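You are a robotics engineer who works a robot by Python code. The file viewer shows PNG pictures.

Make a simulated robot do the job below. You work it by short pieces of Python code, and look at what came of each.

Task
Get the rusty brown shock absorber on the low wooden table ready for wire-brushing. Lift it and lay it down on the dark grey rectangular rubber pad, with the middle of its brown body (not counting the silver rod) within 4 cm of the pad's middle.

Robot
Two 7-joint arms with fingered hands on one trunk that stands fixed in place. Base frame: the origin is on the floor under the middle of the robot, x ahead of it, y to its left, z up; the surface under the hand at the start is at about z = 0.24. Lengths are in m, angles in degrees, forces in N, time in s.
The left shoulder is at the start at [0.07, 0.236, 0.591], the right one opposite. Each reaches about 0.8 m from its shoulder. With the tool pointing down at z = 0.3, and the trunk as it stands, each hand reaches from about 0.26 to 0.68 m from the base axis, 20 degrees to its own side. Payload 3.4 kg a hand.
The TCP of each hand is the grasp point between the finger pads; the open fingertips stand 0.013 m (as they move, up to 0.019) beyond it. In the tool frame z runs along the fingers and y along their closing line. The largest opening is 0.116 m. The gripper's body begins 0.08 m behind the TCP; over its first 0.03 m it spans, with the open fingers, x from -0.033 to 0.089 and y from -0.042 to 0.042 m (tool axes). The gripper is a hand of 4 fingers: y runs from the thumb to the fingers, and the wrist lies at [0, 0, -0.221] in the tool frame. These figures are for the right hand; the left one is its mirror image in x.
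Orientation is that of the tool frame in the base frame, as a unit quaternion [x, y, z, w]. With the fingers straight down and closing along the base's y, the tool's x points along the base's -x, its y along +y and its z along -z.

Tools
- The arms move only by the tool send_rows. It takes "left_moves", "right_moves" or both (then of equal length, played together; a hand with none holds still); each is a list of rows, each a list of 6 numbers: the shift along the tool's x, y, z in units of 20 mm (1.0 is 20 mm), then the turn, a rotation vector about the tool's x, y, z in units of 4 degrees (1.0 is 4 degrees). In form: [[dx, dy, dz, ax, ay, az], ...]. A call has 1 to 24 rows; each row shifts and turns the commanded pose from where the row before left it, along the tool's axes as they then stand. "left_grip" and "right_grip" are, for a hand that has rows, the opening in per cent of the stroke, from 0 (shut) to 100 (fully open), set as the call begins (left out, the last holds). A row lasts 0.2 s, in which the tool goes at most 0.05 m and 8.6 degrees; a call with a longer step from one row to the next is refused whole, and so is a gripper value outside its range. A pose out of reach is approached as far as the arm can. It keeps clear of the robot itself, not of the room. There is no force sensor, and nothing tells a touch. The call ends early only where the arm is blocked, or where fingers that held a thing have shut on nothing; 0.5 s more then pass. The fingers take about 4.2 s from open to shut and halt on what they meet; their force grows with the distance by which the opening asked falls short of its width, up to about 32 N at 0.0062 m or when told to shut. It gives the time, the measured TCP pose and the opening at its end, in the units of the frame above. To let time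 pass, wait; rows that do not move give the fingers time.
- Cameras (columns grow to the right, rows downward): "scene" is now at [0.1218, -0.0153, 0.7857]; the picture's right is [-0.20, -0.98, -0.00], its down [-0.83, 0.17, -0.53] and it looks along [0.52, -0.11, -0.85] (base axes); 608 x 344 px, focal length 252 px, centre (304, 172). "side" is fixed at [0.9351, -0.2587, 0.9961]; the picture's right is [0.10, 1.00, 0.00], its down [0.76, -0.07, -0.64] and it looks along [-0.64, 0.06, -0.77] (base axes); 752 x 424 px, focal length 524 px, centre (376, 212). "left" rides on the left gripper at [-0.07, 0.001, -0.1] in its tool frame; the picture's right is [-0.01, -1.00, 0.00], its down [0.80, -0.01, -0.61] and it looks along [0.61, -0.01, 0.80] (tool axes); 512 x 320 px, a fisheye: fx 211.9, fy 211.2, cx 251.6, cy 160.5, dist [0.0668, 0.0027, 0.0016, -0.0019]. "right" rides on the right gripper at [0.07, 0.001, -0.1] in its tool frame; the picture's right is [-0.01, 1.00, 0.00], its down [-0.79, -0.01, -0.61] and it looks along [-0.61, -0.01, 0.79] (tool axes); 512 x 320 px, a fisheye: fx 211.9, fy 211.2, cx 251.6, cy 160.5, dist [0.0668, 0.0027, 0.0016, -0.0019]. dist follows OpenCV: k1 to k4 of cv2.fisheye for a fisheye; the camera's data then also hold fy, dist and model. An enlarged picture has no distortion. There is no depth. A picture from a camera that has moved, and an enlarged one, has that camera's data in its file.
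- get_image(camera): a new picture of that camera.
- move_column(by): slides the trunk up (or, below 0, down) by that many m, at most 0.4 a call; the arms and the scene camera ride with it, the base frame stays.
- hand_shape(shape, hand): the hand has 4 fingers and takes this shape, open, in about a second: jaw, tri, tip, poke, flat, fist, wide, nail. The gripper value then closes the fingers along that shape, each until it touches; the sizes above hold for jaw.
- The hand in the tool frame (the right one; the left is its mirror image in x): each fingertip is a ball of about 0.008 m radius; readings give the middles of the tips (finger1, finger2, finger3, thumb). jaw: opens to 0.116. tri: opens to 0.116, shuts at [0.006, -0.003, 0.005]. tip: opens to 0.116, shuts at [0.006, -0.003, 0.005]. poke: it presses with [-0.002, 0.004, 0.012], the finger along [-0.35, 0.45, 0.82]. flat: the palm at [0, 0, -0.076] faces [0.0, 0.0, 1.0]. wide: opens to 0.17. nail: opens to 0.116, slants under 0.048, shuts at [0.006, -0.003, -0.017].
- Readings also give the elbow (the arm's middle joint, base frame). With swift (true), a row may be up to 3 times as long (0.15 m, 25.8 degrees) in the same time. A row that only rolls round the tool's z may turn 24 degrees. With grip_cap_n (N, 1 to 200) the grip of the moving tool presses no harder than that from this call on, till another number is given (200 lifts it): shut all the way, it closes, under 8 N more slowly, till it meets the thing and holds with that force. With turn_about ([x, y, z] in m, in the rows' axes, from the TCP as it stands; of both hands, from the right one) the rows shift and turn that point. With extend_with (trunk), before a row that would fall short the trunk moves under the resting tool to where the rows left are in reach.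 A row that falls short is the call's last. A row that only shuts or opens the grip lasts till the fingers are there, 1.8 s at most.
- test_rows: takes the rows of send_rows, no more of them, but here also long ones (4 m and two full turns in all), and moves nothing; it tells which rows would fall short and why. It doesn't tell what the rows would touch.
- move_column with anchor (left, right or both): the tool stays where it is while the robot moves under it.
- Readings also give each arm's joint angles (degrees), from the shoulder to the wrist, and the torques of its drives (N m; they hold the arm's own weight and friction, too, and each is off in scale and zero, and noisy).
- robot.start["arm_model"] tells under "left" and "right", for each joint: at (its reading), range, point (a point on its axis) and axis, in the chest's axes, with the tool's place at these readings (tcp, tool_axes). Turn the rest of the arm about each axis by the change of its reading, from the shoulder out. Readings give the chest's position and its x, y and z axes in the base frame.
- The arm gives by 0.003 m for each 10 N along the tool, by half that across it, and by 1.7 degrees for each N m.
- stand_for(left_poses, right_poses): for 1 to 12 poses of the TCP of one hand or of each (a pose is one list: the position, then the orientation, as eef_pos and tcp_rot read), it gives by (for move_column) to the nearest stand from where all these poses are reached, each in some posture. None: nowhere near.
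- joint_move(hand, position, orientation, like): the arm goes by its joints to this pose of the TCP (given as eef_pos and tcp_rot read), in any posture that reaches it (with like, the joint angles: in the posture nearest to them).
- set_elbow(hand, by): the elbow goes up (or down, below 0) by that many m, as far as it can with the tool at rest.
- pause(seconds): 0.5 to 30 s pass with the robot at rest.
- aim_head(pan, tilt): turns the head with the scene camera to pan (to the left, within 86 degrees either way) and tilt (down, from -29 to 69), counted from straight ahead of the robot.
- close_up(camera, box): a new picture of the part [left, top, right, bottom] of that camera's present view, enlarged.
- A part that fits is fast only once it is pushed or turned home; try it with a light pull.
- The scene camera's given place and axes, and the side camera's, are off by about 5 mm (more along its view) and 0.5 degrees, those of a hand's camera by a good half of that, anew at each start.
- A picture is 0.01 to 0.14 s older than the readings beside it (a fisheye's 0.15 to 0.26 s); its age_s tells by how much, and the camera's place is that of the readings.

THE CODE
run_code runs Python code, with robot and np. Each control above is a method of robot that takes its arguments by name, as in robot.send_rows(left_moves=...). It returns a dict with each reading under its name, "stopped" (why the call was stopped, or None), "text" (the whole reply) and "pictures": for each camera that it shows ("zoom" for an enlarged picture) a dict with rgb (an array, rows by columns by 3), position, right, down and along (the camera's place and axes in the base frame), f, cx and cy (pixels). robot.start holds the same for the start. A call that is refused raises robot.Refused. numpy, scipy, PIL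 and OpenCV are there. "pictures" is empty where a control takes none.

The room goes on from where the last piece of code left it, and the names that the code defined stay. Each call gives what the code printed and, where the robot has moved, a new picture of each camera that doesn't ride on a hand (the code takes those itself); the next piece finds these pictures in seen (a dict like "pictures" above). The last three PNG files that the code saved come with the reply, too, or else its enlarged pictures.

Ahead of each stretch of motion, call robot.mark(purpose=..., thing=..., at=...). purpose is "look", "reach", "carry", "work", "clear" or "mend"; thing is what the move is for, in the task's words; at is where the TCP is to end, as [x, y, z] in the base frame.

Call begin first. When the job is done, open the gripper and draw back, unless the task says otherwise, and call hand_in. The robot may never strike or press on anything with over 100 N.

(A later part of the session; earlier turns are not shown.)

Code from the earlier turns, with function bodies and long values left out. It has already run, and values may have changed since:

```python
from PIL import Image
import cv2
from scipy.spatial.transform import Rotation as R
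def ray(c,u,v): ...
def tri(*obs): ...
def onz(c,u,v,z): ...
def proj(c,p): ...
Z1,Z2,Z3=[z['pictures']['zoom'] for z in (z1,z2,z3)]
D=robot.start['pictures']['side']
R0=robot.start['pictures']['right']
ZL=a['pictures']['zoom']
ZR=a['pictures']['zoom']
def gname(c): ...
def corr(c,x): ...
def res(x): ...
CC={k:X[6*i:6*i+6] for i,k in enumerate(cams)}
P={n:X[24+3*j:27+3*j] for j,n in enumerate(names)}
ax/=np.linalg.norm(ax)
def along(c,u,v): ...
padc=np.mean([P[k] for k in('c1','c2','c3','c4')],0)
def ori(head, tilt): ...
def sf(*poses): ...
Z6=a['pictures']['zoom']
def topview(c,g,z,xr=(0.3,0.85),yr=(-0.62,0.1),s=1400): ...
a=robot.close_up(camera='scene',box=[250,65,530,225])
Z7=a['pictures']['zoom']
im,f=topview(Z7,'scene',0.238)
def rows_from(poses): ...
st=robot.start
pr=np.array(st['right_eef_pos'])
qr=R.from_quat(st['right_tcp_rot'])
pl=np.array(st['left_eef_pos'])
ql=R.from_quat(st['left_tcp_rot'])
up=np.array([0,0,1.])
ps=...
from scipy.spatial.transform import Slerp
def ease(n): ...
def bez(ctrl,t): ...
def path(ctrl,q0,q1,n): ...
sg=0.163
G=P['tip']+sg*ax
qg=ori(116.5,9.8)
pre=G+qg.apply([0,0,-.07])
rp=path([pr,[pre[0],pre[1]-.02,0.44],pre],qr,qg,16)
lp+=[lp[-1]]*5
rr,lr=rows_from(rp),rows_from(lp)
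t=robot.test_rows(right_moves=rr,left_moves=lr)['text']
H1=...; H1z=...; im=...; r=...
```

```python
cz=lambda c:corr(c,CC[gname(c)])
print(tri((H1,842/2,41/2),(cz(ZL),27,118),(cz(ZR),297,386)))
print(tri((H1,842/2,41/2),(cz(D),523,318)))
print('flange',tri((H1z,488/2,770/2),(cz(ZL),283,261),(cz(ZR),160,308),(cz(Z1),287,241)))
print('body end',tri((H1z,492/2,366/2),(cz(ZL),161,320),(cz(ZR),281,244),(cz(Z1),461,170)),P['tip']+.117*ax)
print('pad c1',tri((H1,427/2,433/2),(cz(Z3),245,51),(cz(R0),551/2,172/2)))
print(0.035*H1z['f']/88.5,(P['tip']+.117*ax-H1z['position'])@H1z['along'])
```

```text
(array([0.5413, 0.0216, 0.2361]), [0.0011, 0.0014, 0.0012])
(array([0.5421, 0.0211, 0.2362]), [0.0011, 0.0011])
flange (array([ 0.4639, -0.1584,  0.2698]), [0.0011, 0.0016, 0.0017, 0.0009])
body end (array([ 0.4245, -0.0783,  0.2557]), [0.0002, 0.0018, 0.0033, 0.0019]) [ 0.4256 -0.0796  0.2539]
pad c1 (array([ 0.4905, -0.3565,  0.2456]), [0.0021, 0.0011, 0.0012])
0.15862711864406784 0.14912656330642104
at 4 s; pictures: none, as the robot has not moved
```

```python
G2=G+qg.apply([0,0,.002])
cur=np.array(r['right_eef_pos'])
rr=rows_from(path([cur,G2],qg,qg,6))
r=robot.send_rows(right_moves=rr);print(r['right_eef_pos'],G2,r['stopped'])
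if r['stopped'] is None and np.linalg.norm(np.array(r['right_eef_pos'])-G2)<.005:
    r=robot.send_rows(right_moves=[[0]*6],right_grip=0);print(r['text'])
H2=robot.get_image(camera='right')['pictures']['right']
Image.fromarray(H2['rgb']).resize((1024,640),Image.LANCZOS).save('h2.png')
Image.fromarray(robot.close_up(camera='side',box=[340,200,520,320])['pictures']['zoom']['rgb']).save('s2.png')
```

```text
[0.4453, -0.1188, 0.2586] [ 0.446  -0.1205  0.2598] None
time: 8.2
left_eef_pos: [0.4103, 0.114, 0.5772]
left_tcp_rot: [0.0, 1.0, 0.001, -0.001]
left_opening: 0.116
left_shape: jaw
left_fingertips: [[-0.0183, 0.0653, 0.0055], [0.0189, 0.0661, 0.0046], [0.0188, -0.0663, 0.0055], [-0.0188, -0.0657, 0.0052]]
left_joint angles: [118.9, 35.5, -86.3, 99.2, -62.7, 105.6, -21.6]
left_joint torques: [10.87, -0.06, 4.89, -1.37, -0.03, -0.06, -0.03]
left_elbow: [0.2773, 0.3722, 0.7078]
right_eef_pos: [0.4455, -0.1187, 0.2549]
right_tcp_rot: [0.522, 0.849, -0.044, 0.072]
right_opening: 0.0139
right_shape: jaw
right_fingertips: [[0.0191, 0.0043, -0.0014], [-0.0193, 0.0047, 0.0008], [-0.0188, -0.0049, -0.0015], [0.0188, -0.0064, -0.0001]]
right_joint angles: [92.1, 29.8, -112.3, 103.3, 79.7, -76.1, 49.1]
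right_joint torques: [14.65, -0.48, 9.23, -0.32, -0.2, -0.54, -0.09]
right_elbow: [0.3212, -0.348, 0.5864]
right joints allow a turn about the tool's z of: [120.0, -220.0]
trunk travel left (down, up): [-0.098, 0.842]
chest position: [0.0026, 0.0012, 0.5886]
chest axes: [[1.0, 0.0, -0.0036], [0.0, 1.0, 0.0001], [0.0036, -0.0001, 1.0]]
head pan, tilt: [-11.5, 57.7]
at 8 s; pictures: scene, side, h2.png, s2.png
```

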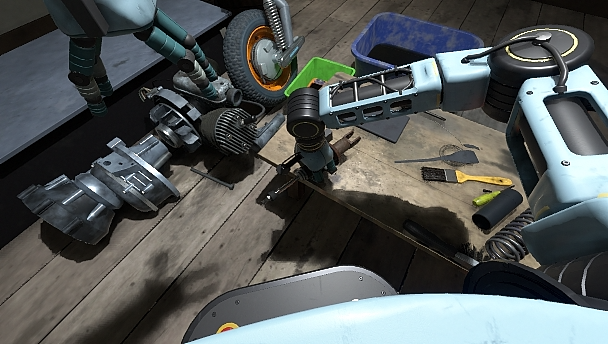

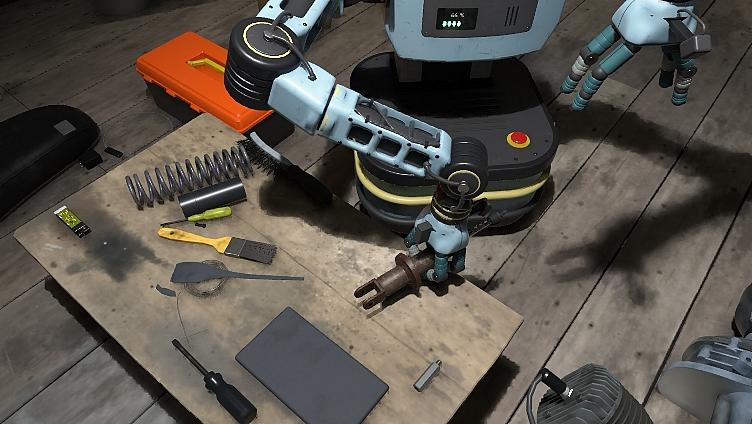

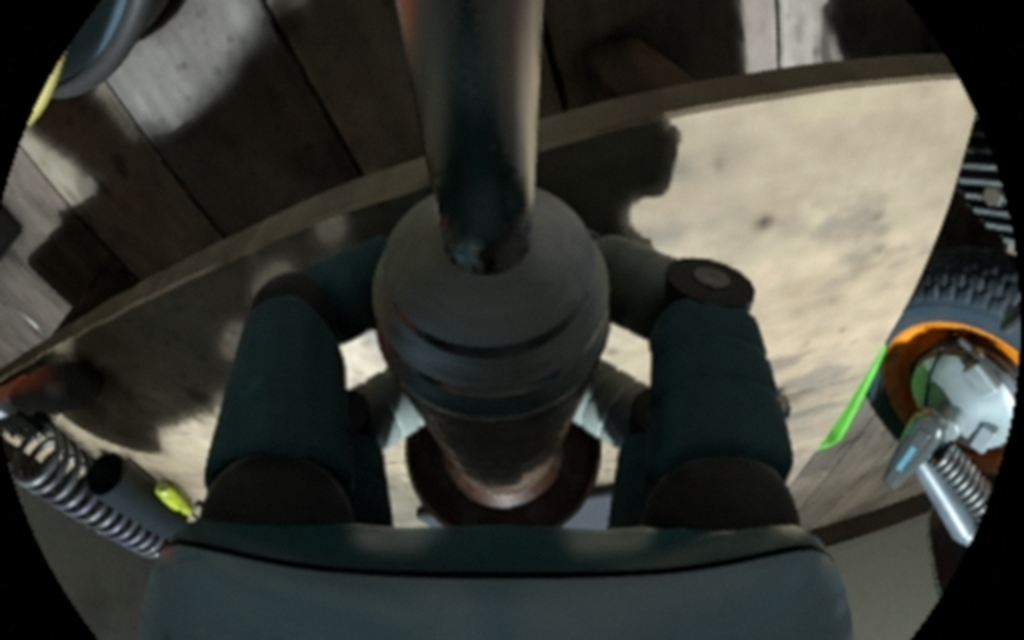

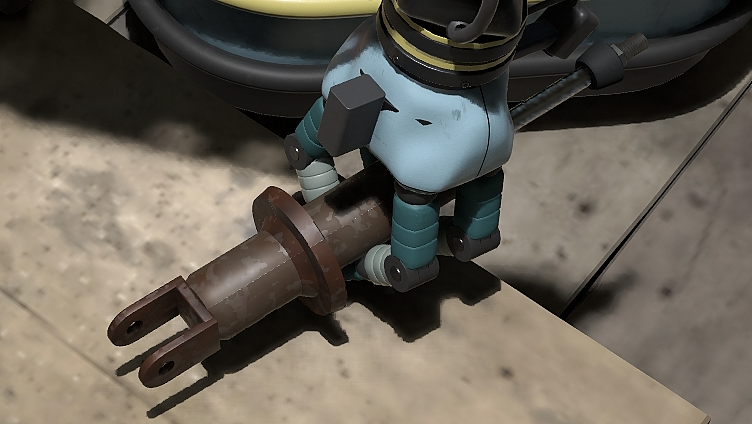

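```python
A1=robot.close_up(camera='side',box=[340,200,520,320])['pictures']['zoom']
A2=robot.close_up(camera='scene',box=[240,110,380,220])['pictures']['zoom']
A3=robot.close_up(camera='left',box=[280,0,440,110])['pictures']['zoom']
def sv(c,n,k=2,g=1.0):
    im=(255*(c['rgb']/255.)**g).astype('u1')
    Image.fromarray(im).resize((im.shape[1]*k,im.shape[0]*k),Image.LANCZOS).save(n)
sv(A1,'a1.png',2,.7);sv(A2,'a2.png',2,.6);sv(A3,'a3.png',2,.7)
```

```text
at 8 s; pictures: a1.png, a2.png, a3.png
```

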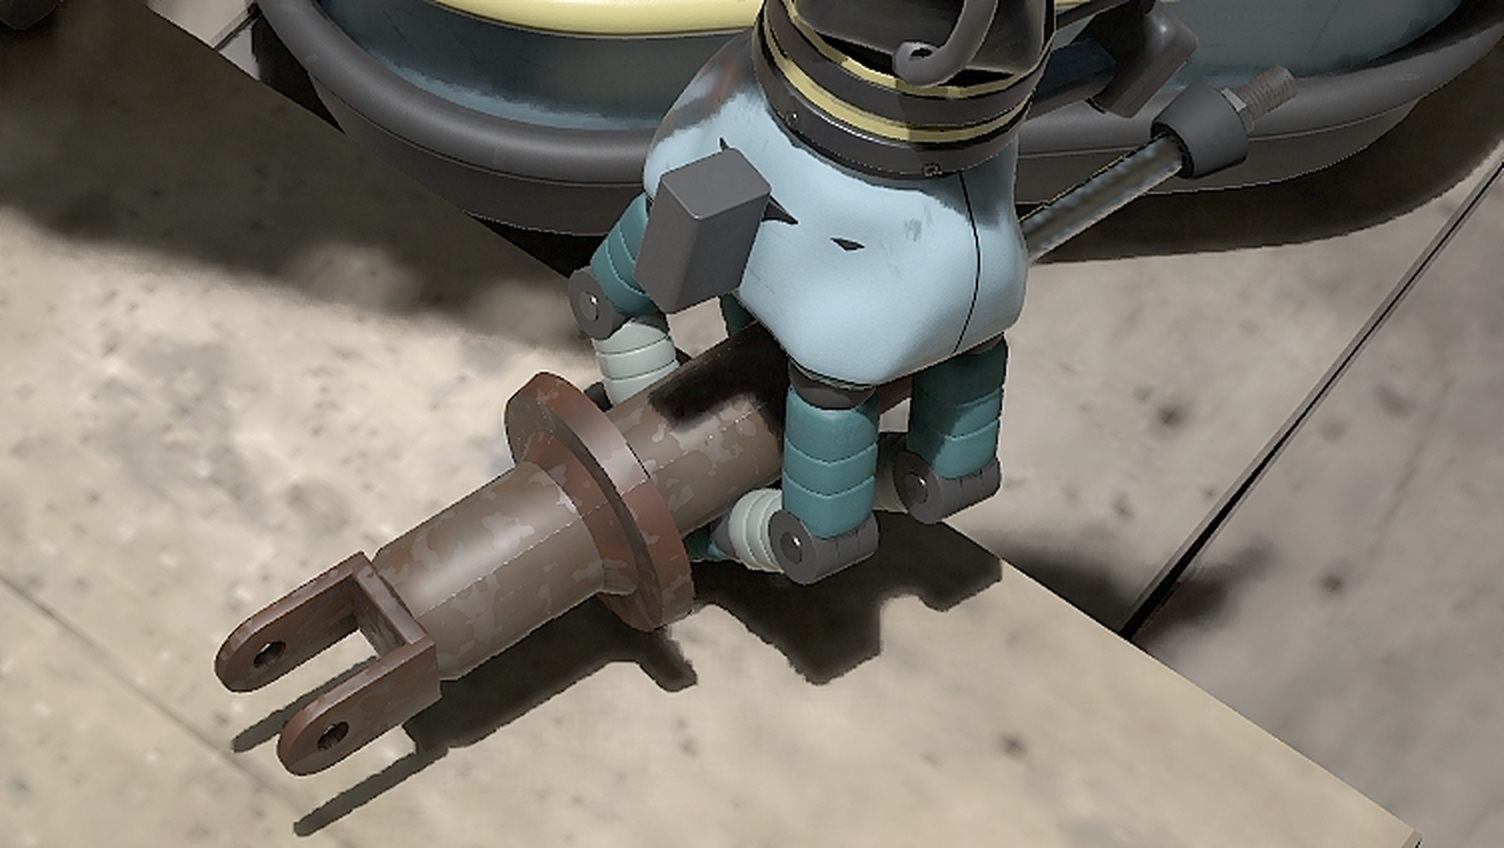

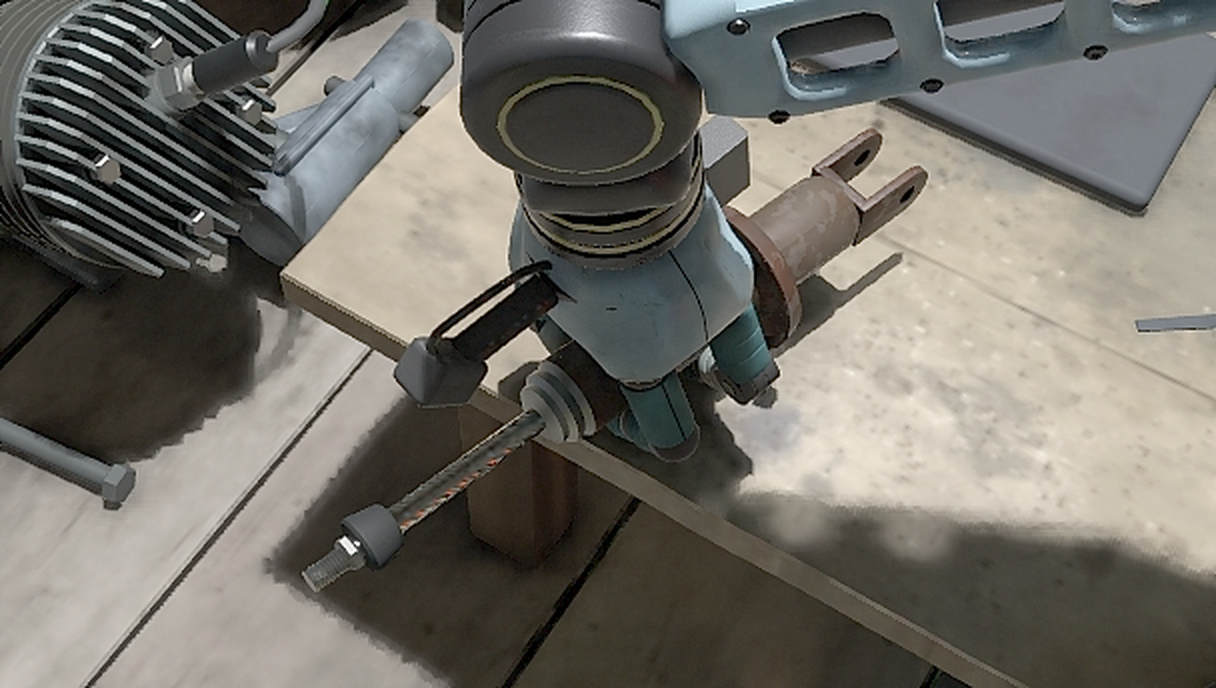

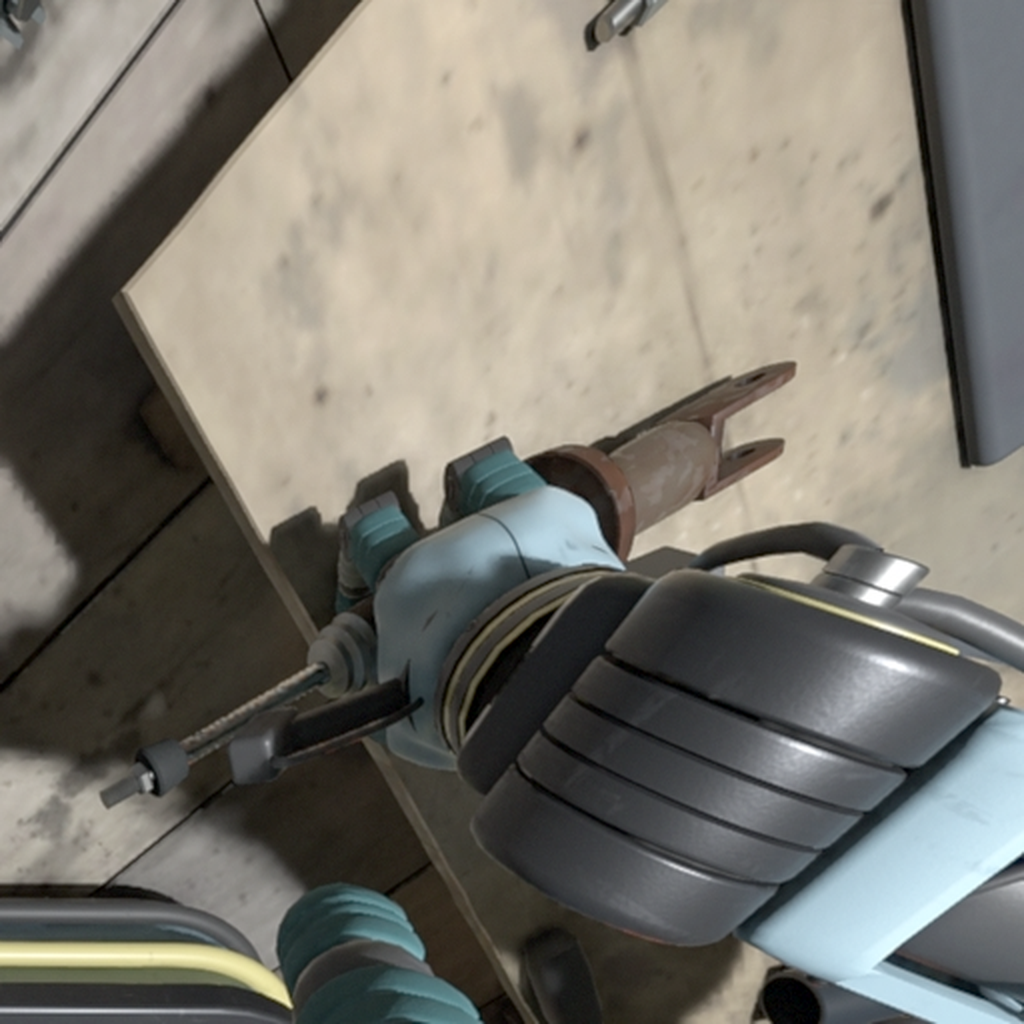

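```python
a1,a2,a3=corr(A1,CC['side']),corr(A2,CC['scene']),corr(A3,CC['left'])
def t2(*o):return tri(*[(c,u/2,v/2) for c,u,v in o])
tip=t2((a1,1288,80),(a2,310,582),(a3,104,799));print(tip)
bm=t2((a1,1202,131),(a2,372,536),(a3,162,768));print(bm)
hA=t2((a1,333,737),(a2,862,157),(a3,752,378));print(hA)
hB=t2((a1,269,654),(a2,907,195),(a3,745,454));print(hB)
print(t2((a1,1421,837),(a2,281,275),(a3,121,292)))
pt=np.array(r['right_eef_pos']);qt=R.from_quat(r['right_tcp_rot'])
hm2=(hA[0]+hB[0])/2;ax2=hm2-tip[0];print(np.linalg.norm(ax2));ax2/=np.linalg.norm(ax2);print(ax2,np.degrees(np.arcsin(ax2[2])),np.degrees(np.arctan2(ax2[1],ax2[0])))
for s in(0,.102,.117,.144,.182,.207,.29):
    p=tip[0]+s*ax2;print(s,p,qt.inv().apply(p-pt))
```

```text
(array([0.3657, 0.0208, 0.2981]), [0.0043, 0.0047, 0.0072])
(array([ 0.3793, -0.0033,  0.2973]), [0.0037, 0.0053, 0.0074])
(array([ 0.5178, -0.2234,  0.2714]), [0.0026, 0.0075, 0.0088])
(array([ 0.495 , -0.236 ,  0.2707]), [0.0026, 0.0072, 0.0084])
(array([0.5424, 0.0231, 0.2342]), [0.0001, 0.0008, 0.0008])
0.28856347609745553
[ 0.4875 -0.8681 -0.0936] -5.3717395370345935 -60.68106243698354
0 [0.3657 0.0208 0.2981] [ 0.1509 -0.0082 -0.0695]
0.102 [ 0.4155 -0.0678  0.2885] [ 0.0525 -0.0038 -0.0431]
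0.117 [ 0.4228 -0.0808  0.2871] [ 0.038  -0.0031 -0.0392]
0.144 [ 0.4359 -0.1042  0.2846] [ 0.012  -0.002  -0.0322]
0.182 [ 0.4545 -0.1372  0.281 ] [-0.0247 -0.0003 -0.0223]
0.207 [ 0.4667 -0.1589  0.2787] [-0.0488  0.0007 -0.0158]
0.29 [ 0.5071 -0.231   0.2709] [-0.1289  0.0043  0.0057]
at 8 s; pictures: none, as the robot has not moved
```

```python
print(t2((a1,1288,80),(a2,310,582)),t2((a1,1288,80),(a3,104,799)),t2((a2,310,582),(a3,104,799)))
print(t2((a1,333,737),(a2,862,157)),t2((a1,333,737),(a3,752,378)),t2((a2,862,157),(a3,752,378)))
o=robot.close_up(camera='side',box=[340,200,520,320]);B1=o['pictures']['zoom'];print(o['text'])
B2=robot.close_up(camera='scene',box=[240,110,380,220])['pictures']['zoom']
o=robot.close_up(camera='left',box=[280,0,440,110]);B3=o['pictures']['zoom'];print(o['text'])
sv(B1,'a1.png',2,.7);sv(B2,'a2.png',2,.6);sv(B3,'a3.png',2,.7)
```

```text
(array([0.3649, 0.0252, 0.2934]), [0.0007, 0.0007]) (array([0.372 , 0.0185, 0.3075]), [0.0041, 0.0041]) (array([0.3641, 0.019 , 0.2996]), [0.0056, 0.0056])
(array([ 0.5188, -0.2263,  0.2786]), [0.0014, 0.0014]) (array([ 0.5145, -0.2221,  0.2635]), [0.004, 0.004]) (array([ 0.5205, -0.2249,  0.2673]), [0.0079, 0.0079])
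3.53 times; it has an f, cx and cy of its own
1.87 times; it has an f, cx and cy of its own
at 8 s; pictures: a1.png, a2.png, a3.png
```

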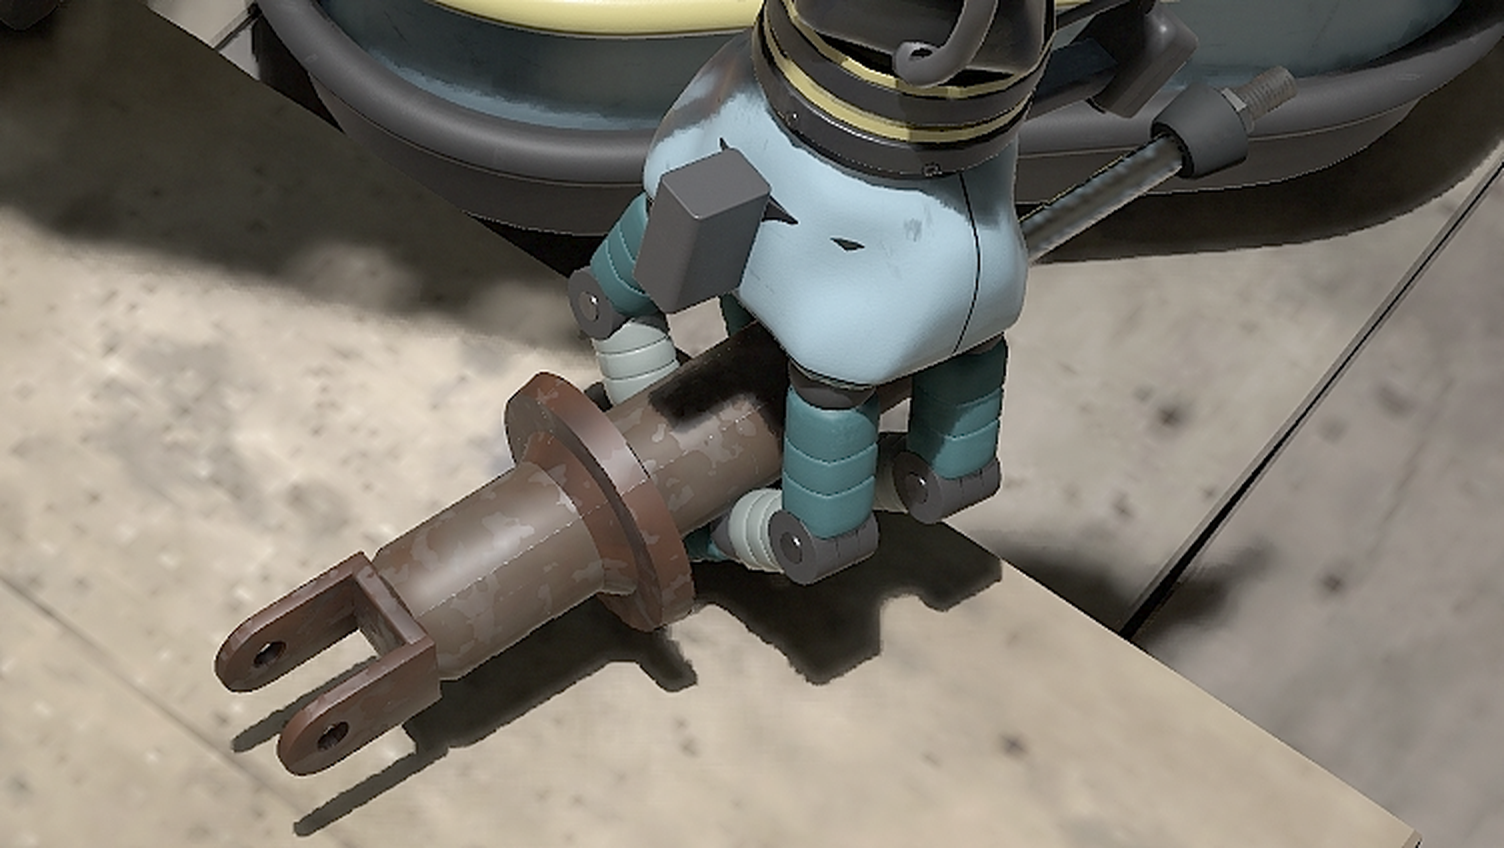

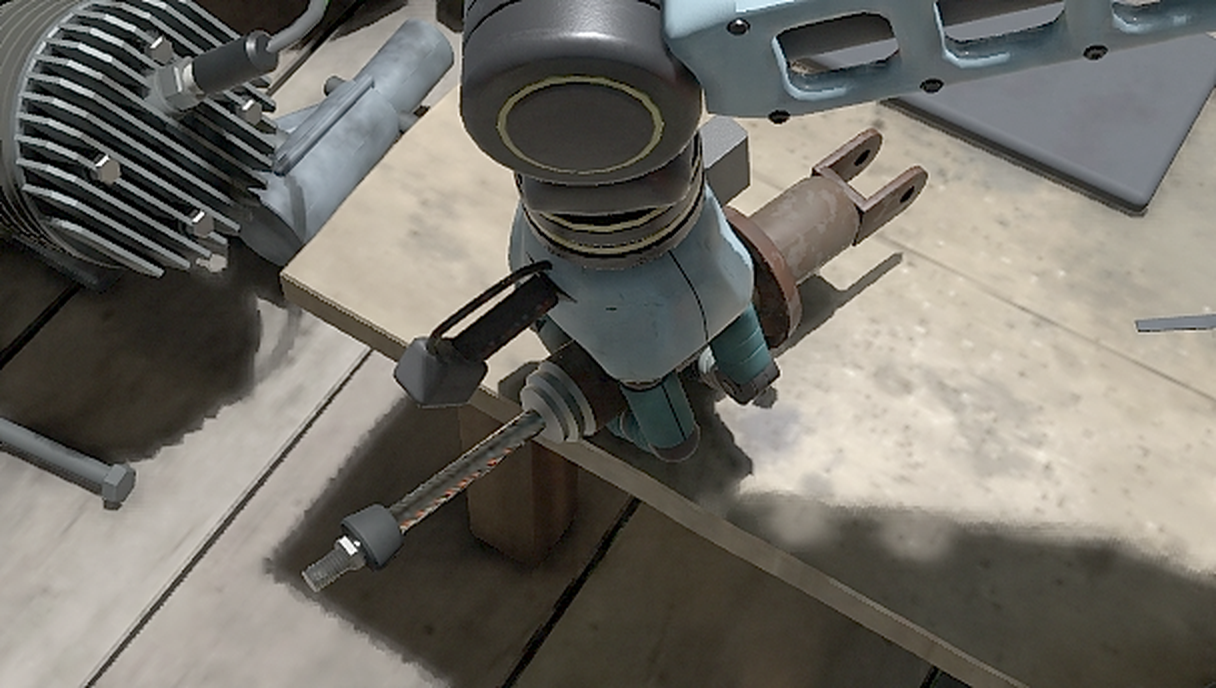

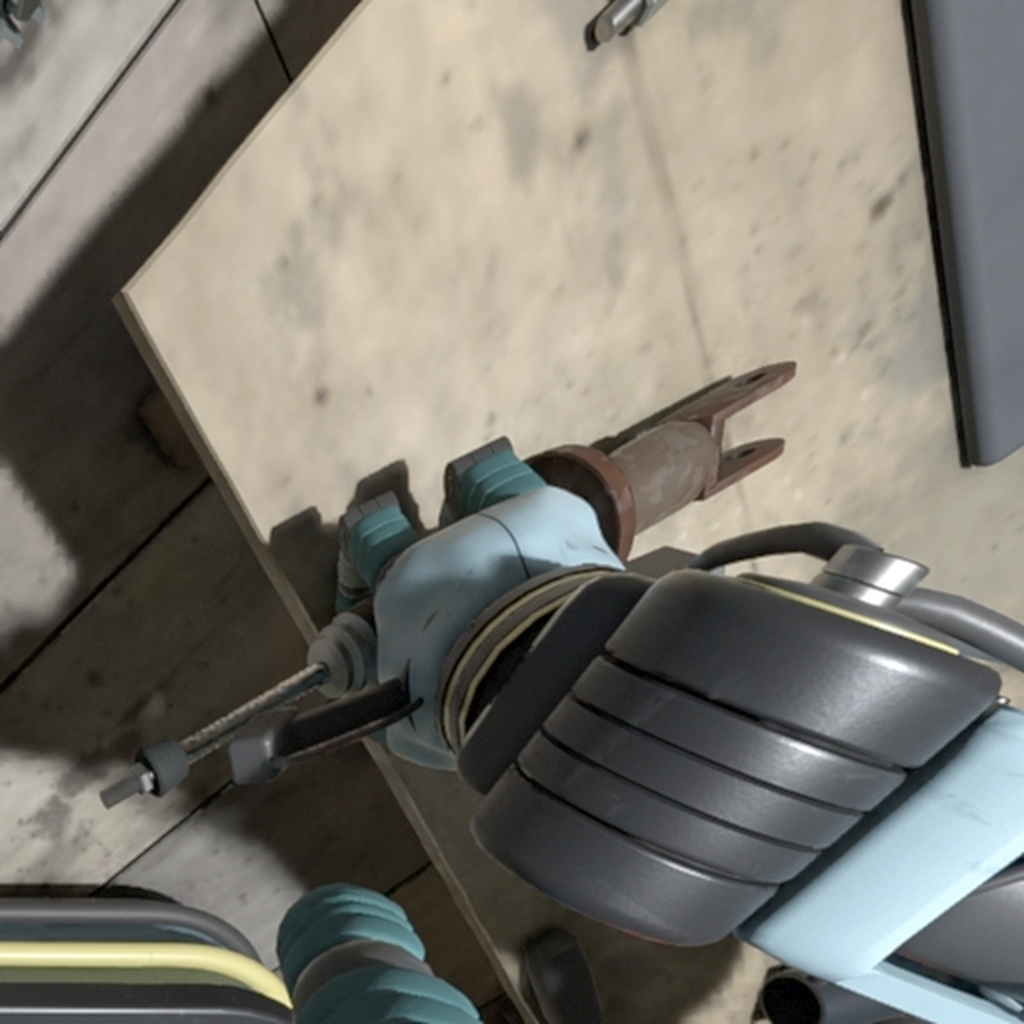

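```python
import time
print('c1',proj(a3,P['c1'])*2,(972,464),proj(a2,P['c1'])*2,(1141,206))
print('so',proj(a3,P['so'])*2,(600,32))
print('tc',proj(a3,P['tc'])*2,(121,292),proj(a2,P['tc'])*2,(281,275),proj(a1,P['tc'])*2,(1421,837))
print('cam',t2((a1,1142,58),(a2,440,372),(a3,254,752)),pt+qt.apply([.07,0,-.1]))
print([c['age_s'] for c in(B1,B2,B3)])
time.sleep(1)
o=robot.get_image(camera='right');print(o['text']);H3=o['pictures']['right']
sv(H3,'h3.png',2,.6)
o=robot.close_up(camera='left',box=[280,0,440,110]);B3=o['pictures']['zoom'];sv(B3,'a3.png',2,.7)
```

```text
c1 [994.6851 468.1814] (972, 464) [1146.1003  205.2668] (1141, 206)
so [611.9481  28.1099] (600, 32)
tc [128.1001 294.082 ] (121, 292) [283.3966 274.9738] (281, 275) [1413.5329  831.989 ] (1421, 837)
cam (array([ 0.4016, -0.0295,  0.3511]), [0.0006, 0.0023, 0.0022]) [ 0.4067 -0.0421  0.3417]
[0.09, 0.046, 0.209]
taken
at 8 s; pictures: h3.png, a3.png
```

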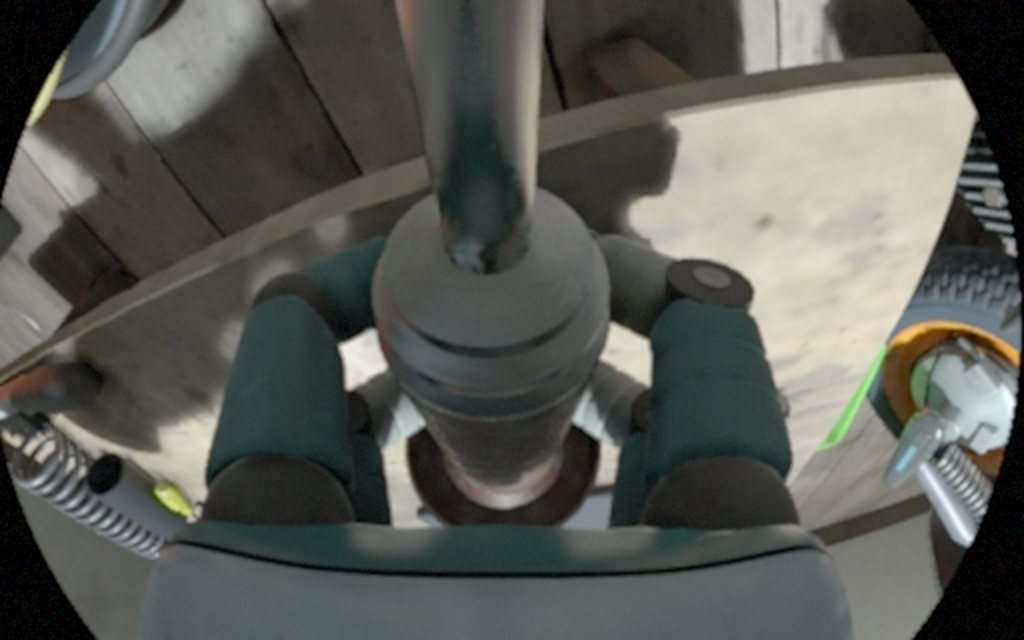

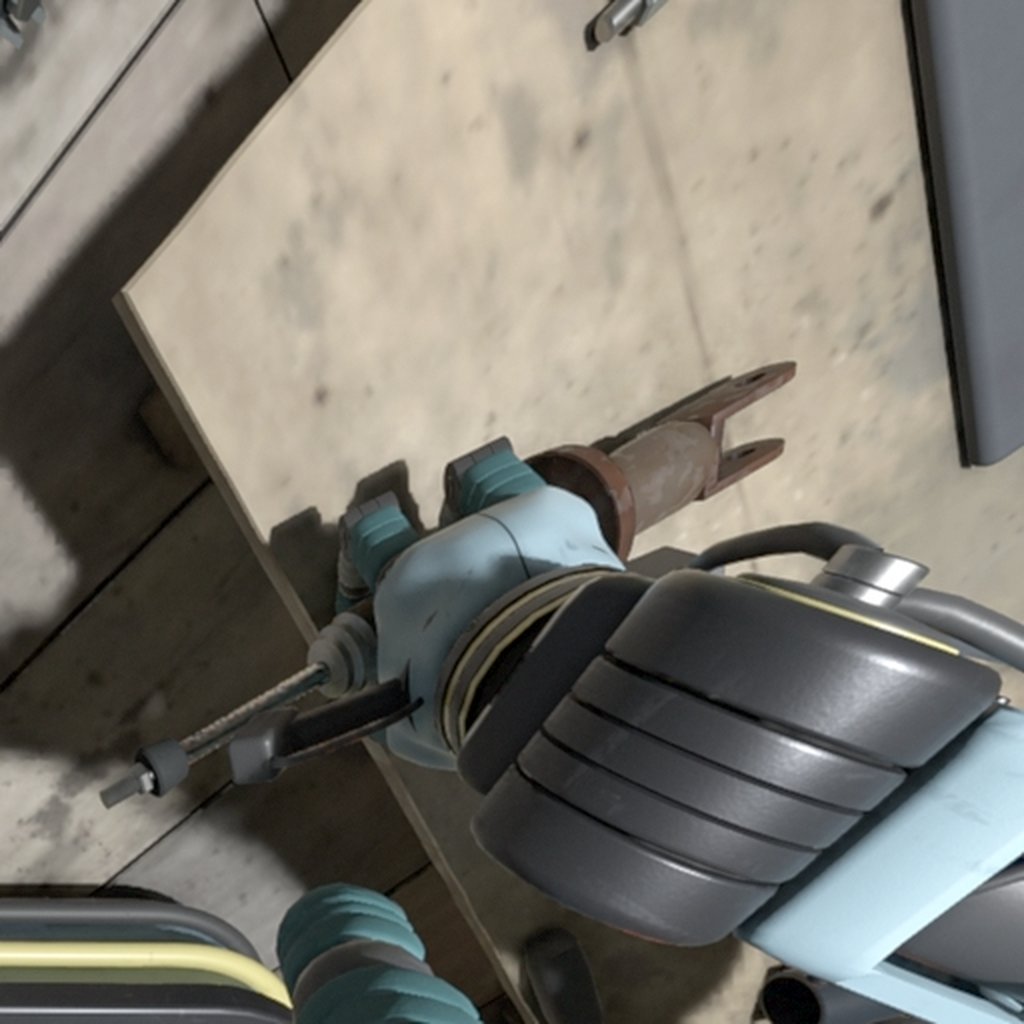

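```python
tipb=t2((a1,1288,80),(a2,310,582))[0];hAb=t2((a1,333,737),(a2,862,157))[0];hBb=t2((a1,269,654),(a2,907,195))[0]
print(proj(a3,tipb)*2,proj(a3,hAb)*2,proj(a3,hBb)*2)
print(A3['position'],A3['along'],A3['right'],A3['down'],A3['f'],A3['cx'],A3['cy'])
for nm,t_,h_ in(('side+scene',tipb,(hAb+hBb)/2),('all',tip[0],hm2)):
    a_=(h_-t_);print(nm,np.linalg.norm(a_));a_/=np.linalg.norm(a_);print(np.degrees(np.arcsin(a_[2])),np.degrees(np.arctan2(a_[1],a_[0])))
    for s in(0,.102,.117,.144,.182,.207,.29):
        p=t_+s*a_;print(s,p,qt.inv().apply(p-pt),proj(H3,p)*2)
# from the hand camera alone: circle widths give range
def rng(c,uv1,uv2,rad):
    o,d1=ray(c,uv1[0]/2,uv1[1]/2);o,d2=ray(c,uv2[0]/2,uv2[1]/2);h=np.arccos(d1@d2)/2;d=d1+d2;d/=np.linalg.norm(d)
    return o+d*rad/np.sin(h)
for n,a_,b_,rad in(('cap',(372,296),(609,296),.0162),('flange',(407,455),(600,455),.0325)):
    p=rng(H3,a_,b_,rad);print(n,p,qt.inv().apply(p-pt))
print('before',rng(H1z,(358,765),(618,765),.0325),rng(H1z,(407,322),(575,322),.0162))
```

```text
[ 76.5316 797.0869] [810.5486 368.8538] [797.4413 449.027 ]
[0.4808 0.114  0.6761] [-0.6088 -0.0044 -0.7933] [ 0.0095 -1.     -0.0017] [-0.7932 -0.0086  0.6088] 396.0 -54.3 546.1
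side+scene 0.2948392261761866
-2.9740033058443553 -61.07071488194932
0 [0.3649 0.0252 0.2934] [ 0.156  -0.007  -0.0657] [558.7483 943.2586]
0.102 [ 0.4141 -0.064   0.2881] [ 0.0565 -0.0033 -0.0433] [478.1558 133.9525]
0.117 [ 0.4214 -0.0771  0.2873] [ 0.0419 -0.0027 -0.04  ] [485.9408 219.9628]
0.144 [ 0.4344 -0.1007  0.2859] [ 0.0156 -0.0017 -0.0341] [495.8119 326.3137]
0.182 [ 0.4528 -0.1339  0.284 ] [-0.0215 -0.0003 -0.0258] [503.9752 412.1501]
0.207 [ 0.4649 -0.1557  0.2827] [-0.0459  0.0006 -0.0203] [507.3476 447.0804]
0.29 [ 0.505  -0.2283  0.2784] [-0.1268  0.0036 -0.0022] [513.5772 510.82  ]
all 0.28856347609745553
-5.3717395370345935 -60.68106243698354
0 [0.3657 0.0208 0.2981] [ 0.1509 -0.0082 -0.0695] [570.3958 932.694 ]
0.102 [ 0.4155 -0.0678  0.2885] [ 0.0525 -0.0038 -0.0431] [475.3995 161.2188]
0.117 [ 0.4228 -0.0808  0.2871] [ 0.038  -0.0031 -0.0392] [484.1624 239.1379]
0.144 [ 0.4359 -0.1042  0.2846] [ 0.012  -0.002  -0.0322] [495.0467 333.7903]
0.182 [ 0.4545 -0.1372  0.281 ] [-0.0247 -0.0003 -0.0223] [504.0077 410.0613]
0.207 [ 0.4667 -0.1589  0.2787] [-0.0488  0.0007 -0.0158] [507.7312 441.3335]
0.29 [ 0.5071 -0.231   0.2709] [-0.1289  0.0043  0.0057] [514.6798 499.0541]
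cap [ 0.4236 -0.0793  0.3019] [ 0.0366 -0.0017 -0.0539]
flange [ 0.4668 -0.1624  0.2831] [-0.0526 -0.0007 -0.0196]
before [ 0.4627 -0.1579  0.268 ] [ 0.4232 -0.076   0.2401]
at 8 s; pictures: none, as the robot has not moved
```

```python
r=robot.pause(seconds=0.7);print({k:v for k,v in r.items() if k.startswith('right') or k=='time'})
def look3(b1,b2):
    B1=robot.close_up(camera='side',box=b1)['pictures']['zoom']
    B2=robot.close_up(camera='scene',box=b2)['pictures']['zoom']
    H=robot.get_image(camera='right')['pictures']['right']
    sv(B1,'a1.png',2,.7);sv(B2,'a2.png',2,.6);sv(H,'h3.png',2,.6)
    return corr(B1,CC['side']),corr(B2,CC['scene']),H
b1,b2,H4=look3([340,200,520,320],[240,110,380,220])
```

```text
{'time': 8.9, 'right_eef_pos': [0.4455, -0.1187, 0.255], 'right_tcp_rot': [0.522, 0.848, -0.044, 0.072], 'right_opening': 0.0132, 'right_shape': 'jaw', 'right_fingertips': [[0.0191, 0.0043, -0.0014], [-0.0193, 0.0047, 0.0008], [-0.0186, -0.0049, 0.0], [0.0184, -0.0048, 0.0006]], 'right_joint angles': [92.1, 29.7, -112.3, 103.3, 79.7, -76.1, 49.1], 'right_joint torques': [14.19, -0.1, 9.43, -0.22, -0.16, -0.47, -0.16], 'right_elbow': [0.3212, -0.348, 0.5864]}
at 9 s; pictures: scene, side, a1.png, a2.png, h3.png
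```

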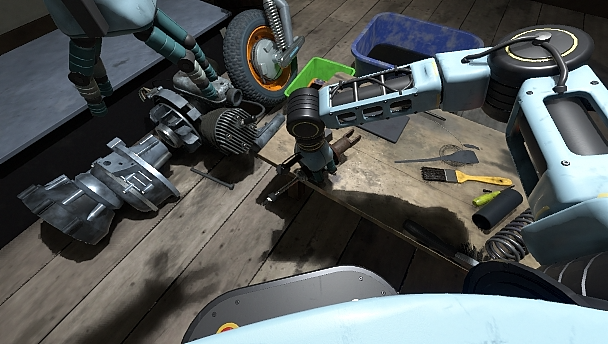

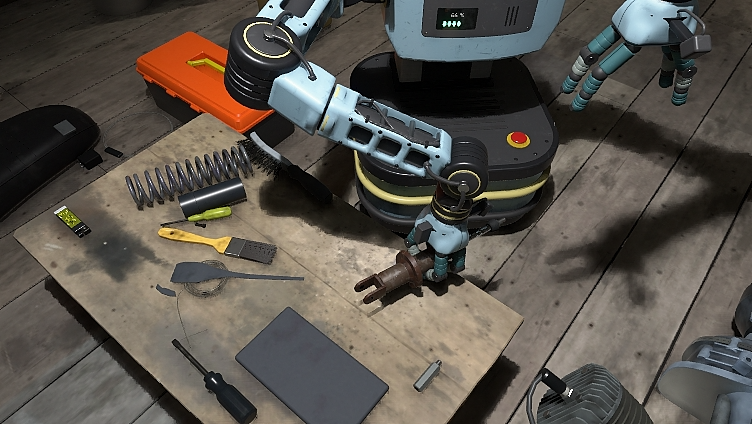

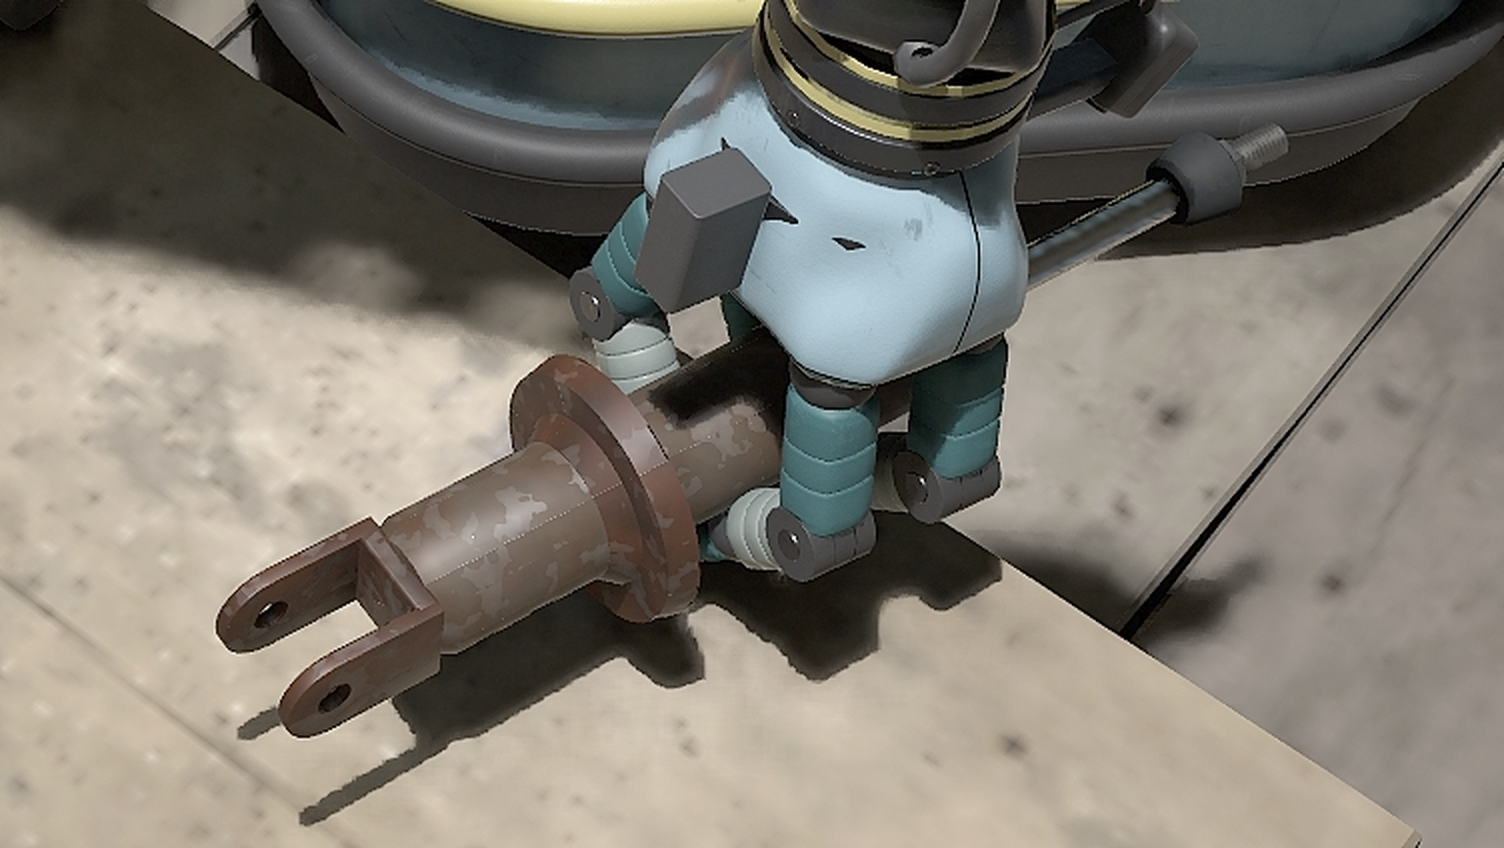

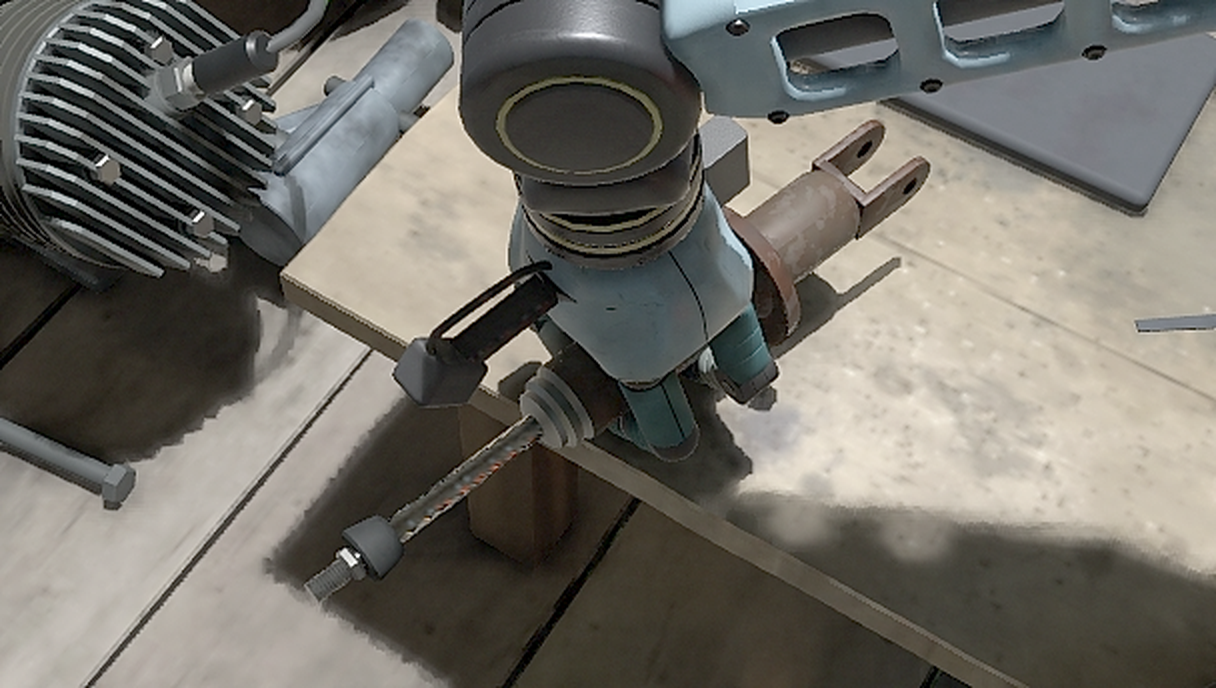

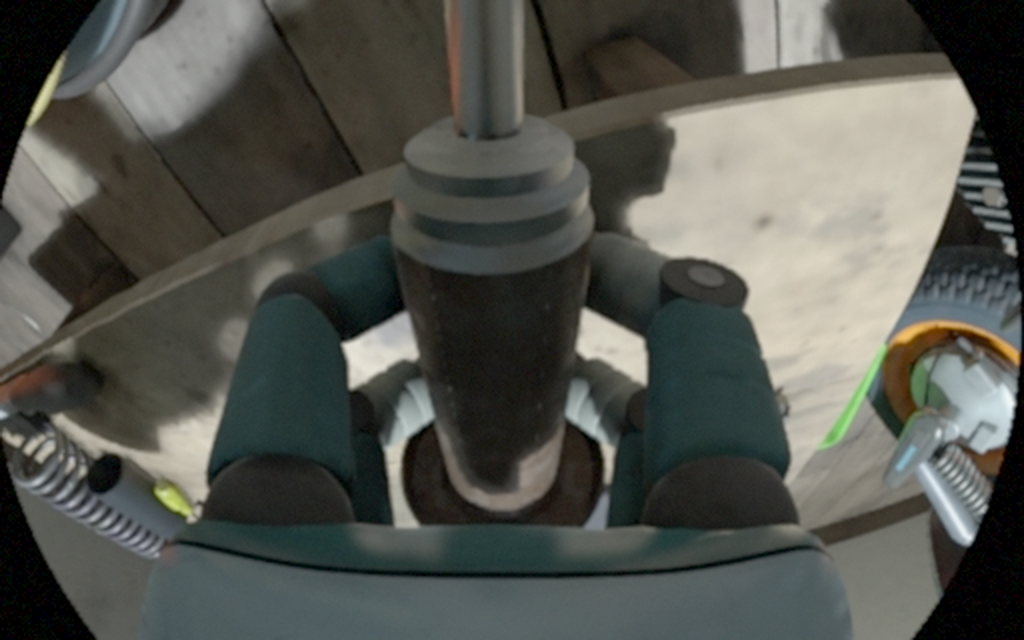

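```python
def pose_est(tipo,hAo,hBo):
    pt=np.array(r['right_eef_pos']);qt=R.from_quat(r['right_tcp_rot'])
    t_,hA_,hB_=t2(*tipo),t2(*hAo),t2(*hBo);print(t_,hA_,hB_)
    a_=(hA_[0]+hB_[0])/2-t_[0];print('len',np.linalg.norm(a_));a_/=np.linalg.norm(a_)
    print('slope',np.degrees(np.arcsin(a_[2])),'head',np.degrees(np.arctan2(a_[1],a_[0])))
    for s in(0,.026,.102,.117,.144,.182,.207,.29):
        p=t_[0]+s*a_;print(s,p,qt.inv().apply(p-pt))
    return t_[0],a_
T,Ax=pose_est(((b1,1280,137),(b2,312,593)),((b1,335,698),(b2,865,148)),((b1,271,614),(b2,909,185)))
pt=np.array(r['right_eef_pos']);qt=R.from_quat(r['right_tcp_rot'])
for n,a_,b_,rad in(('end',(390,228),(594,222),.0165),('flange',(402,470),(604,470),.0325)):
    p=rng(H4,a_,b_,rad);print(n,p,qt.inv().apply(p-pt))
o=robot.close_up(camera='left',box=[280,0,440,110]);B3=o['pictures']['zoom'];sv(B3,'a3.png',2,.7)
print(proj(B3,T)*2,proj(B3,T+.29*Ax)*2)
```

```text
(array([0.369, 0.026, 0.276]), [0.0003, 0.0003]) (array([ 0.5152, -0.2252,  0.2888]), [0.001, 0.001]) (array([ 0.4926, -0.2371,  0.2885]), [0.0007, 0.0007])
len 0.2906462057330494
slope 2.494722015212756 head -62.313816843177186
0 [0.369 0.026 0.276] [ 0.1578 -0.0031 -0.0482]
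0.026 [0.381  0.003  0.2771] [ 0.132  -0.0027 -0.045 ]
0.102 [ 0.4163 -0.0643  0.2804] [ 0.0566 -0.0015 -0.0355]
0.117 [ 0.4233 -0.0775  0.2811] [ 0.0417 -0.0013 -0.0336]
0.144 [ 0.4358 -0.1014  0.2823] [ 0.0149 -0.0009 -0.0302]
0.182 [ 0.4535 -0.135   0.2839] [-0.0228 -0.0002 -0.0255]
0.207 [ 0.4651 -0.1572  0.285 ] [-0.0476  0.0002 -0.0223]
0.29 [ 0.5036 -0.2306  0.2886] [-0.1299  0.0015 -0.0119]
end [ 0.4229 -0.0778  0.2863] [ 0.0407 -0.0018 -0.0387]
flange [ 0.4653 -0.1596  0.2902] [-0.0507 -0.0007 -0.027 ]
[ 71.5662 775.8296] [819.3433 418.2445]
at 9 s; pictures: a3.png
```

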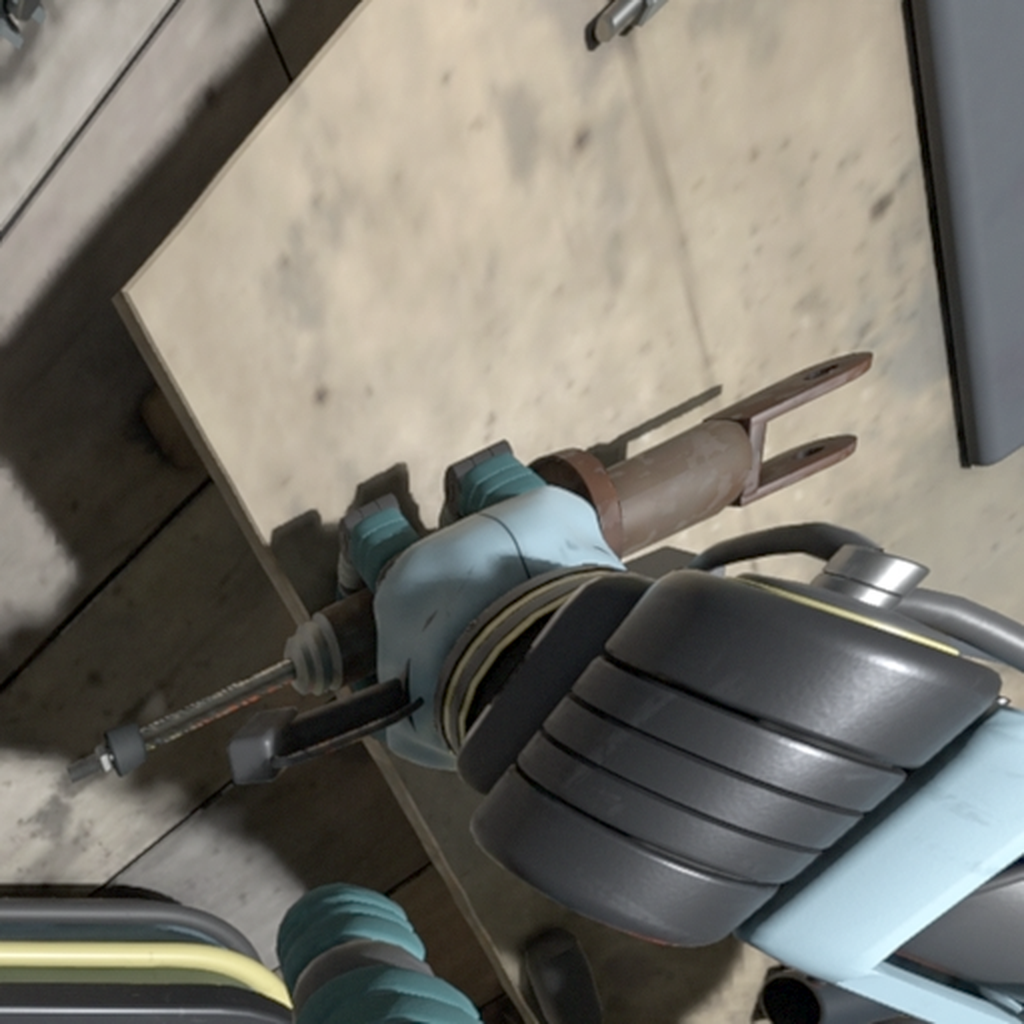

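```python
qp=ori(224,9.8)
PL=np.r_[padc[:2]+0.036*np.array([-.7071,-.7071]),0.2635]
cur=np.array(r['right_eef_pos']);end=PL+[0,0,.025]
rp=path([cur,cur+.09*up,end+.07*up,end],qg,qp,24)
rr=rows_from(rp)
print(np.linalg.norm(np.array(rr)[:,:3],axis=1)*.02,np.linalg.norm(np.array(rr)[:,3:],axis=1).max()*4)
t=robot.test_rows(right_moves=rr)['text'];print(t)
if t.startswith('every row'):
    robot.mark(purpose='carry',thing='rusty brown shock absorber to the dark grey rubber pad',at=[float(v) for v in PL])
    r=robot.send_rows(right_moves=rr)
    print({k:v for k,v in r.items() if k.startswith('right') or k in('time','stopped')},end,qp.as_quat())
    b1,b2,H5=look3([190,240,420,424],[310,60,470,170])
```

```text
[0.0046 0.006  0.0073 0.0087 0.0104 0.0124 0.0146 0.0169 0.019  0.0208
 0.0221 0.0228 0.0226 0.0217 0.0202 0.0181 0.0156 0.0131 0.0107 0.0086
 0.007  0.0057 0.0046 0.0036] 6.127967174021397
every row is in reach
right fingertips at the last pose, as now bent (base frame): [[0.564, -0.358, 0.292], [0.59, -0.331, 0.297], [0.597, -0.338, 0.297], [0.57, -0.365, 0.291]]
{'stopped': None, 'time': 14.7, 'right_eef_pos': [0.5798, -0.3487, 0.2941], 'right_tcp_rot': [-0.372, 0.924, 0.029, 0.08], 'right_opening': 0.0128, 'right_shape': 'jaw', 'right_fingertips': [[0.0186, 0.004, 0.0003], [-0.0193, 0.0047, 0.0008], [-0.0186, -0.0049, 0.0], [0.0175, -0.0059, 0.0003]], 'right_joint angles': [90.7, 52.0, -105.4, 70.2, 99.7, -67.0, -117.7], 'right_joint torques': [16.79, 0.31, 9.92, -1.5, 0.18, 0.18, -0.12], 'right_elbow': [0.2615, -0.4373, 0.5843], "right joints allow a turn about the tool's z of": [290.0, -50.0]} [ 0.5802 -0.3472  0.2885] [-0.3732  0.9238  0.032   0.0792]
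at 15 s; pictures: scene, side, a1.png, a2.png, h3.png
```

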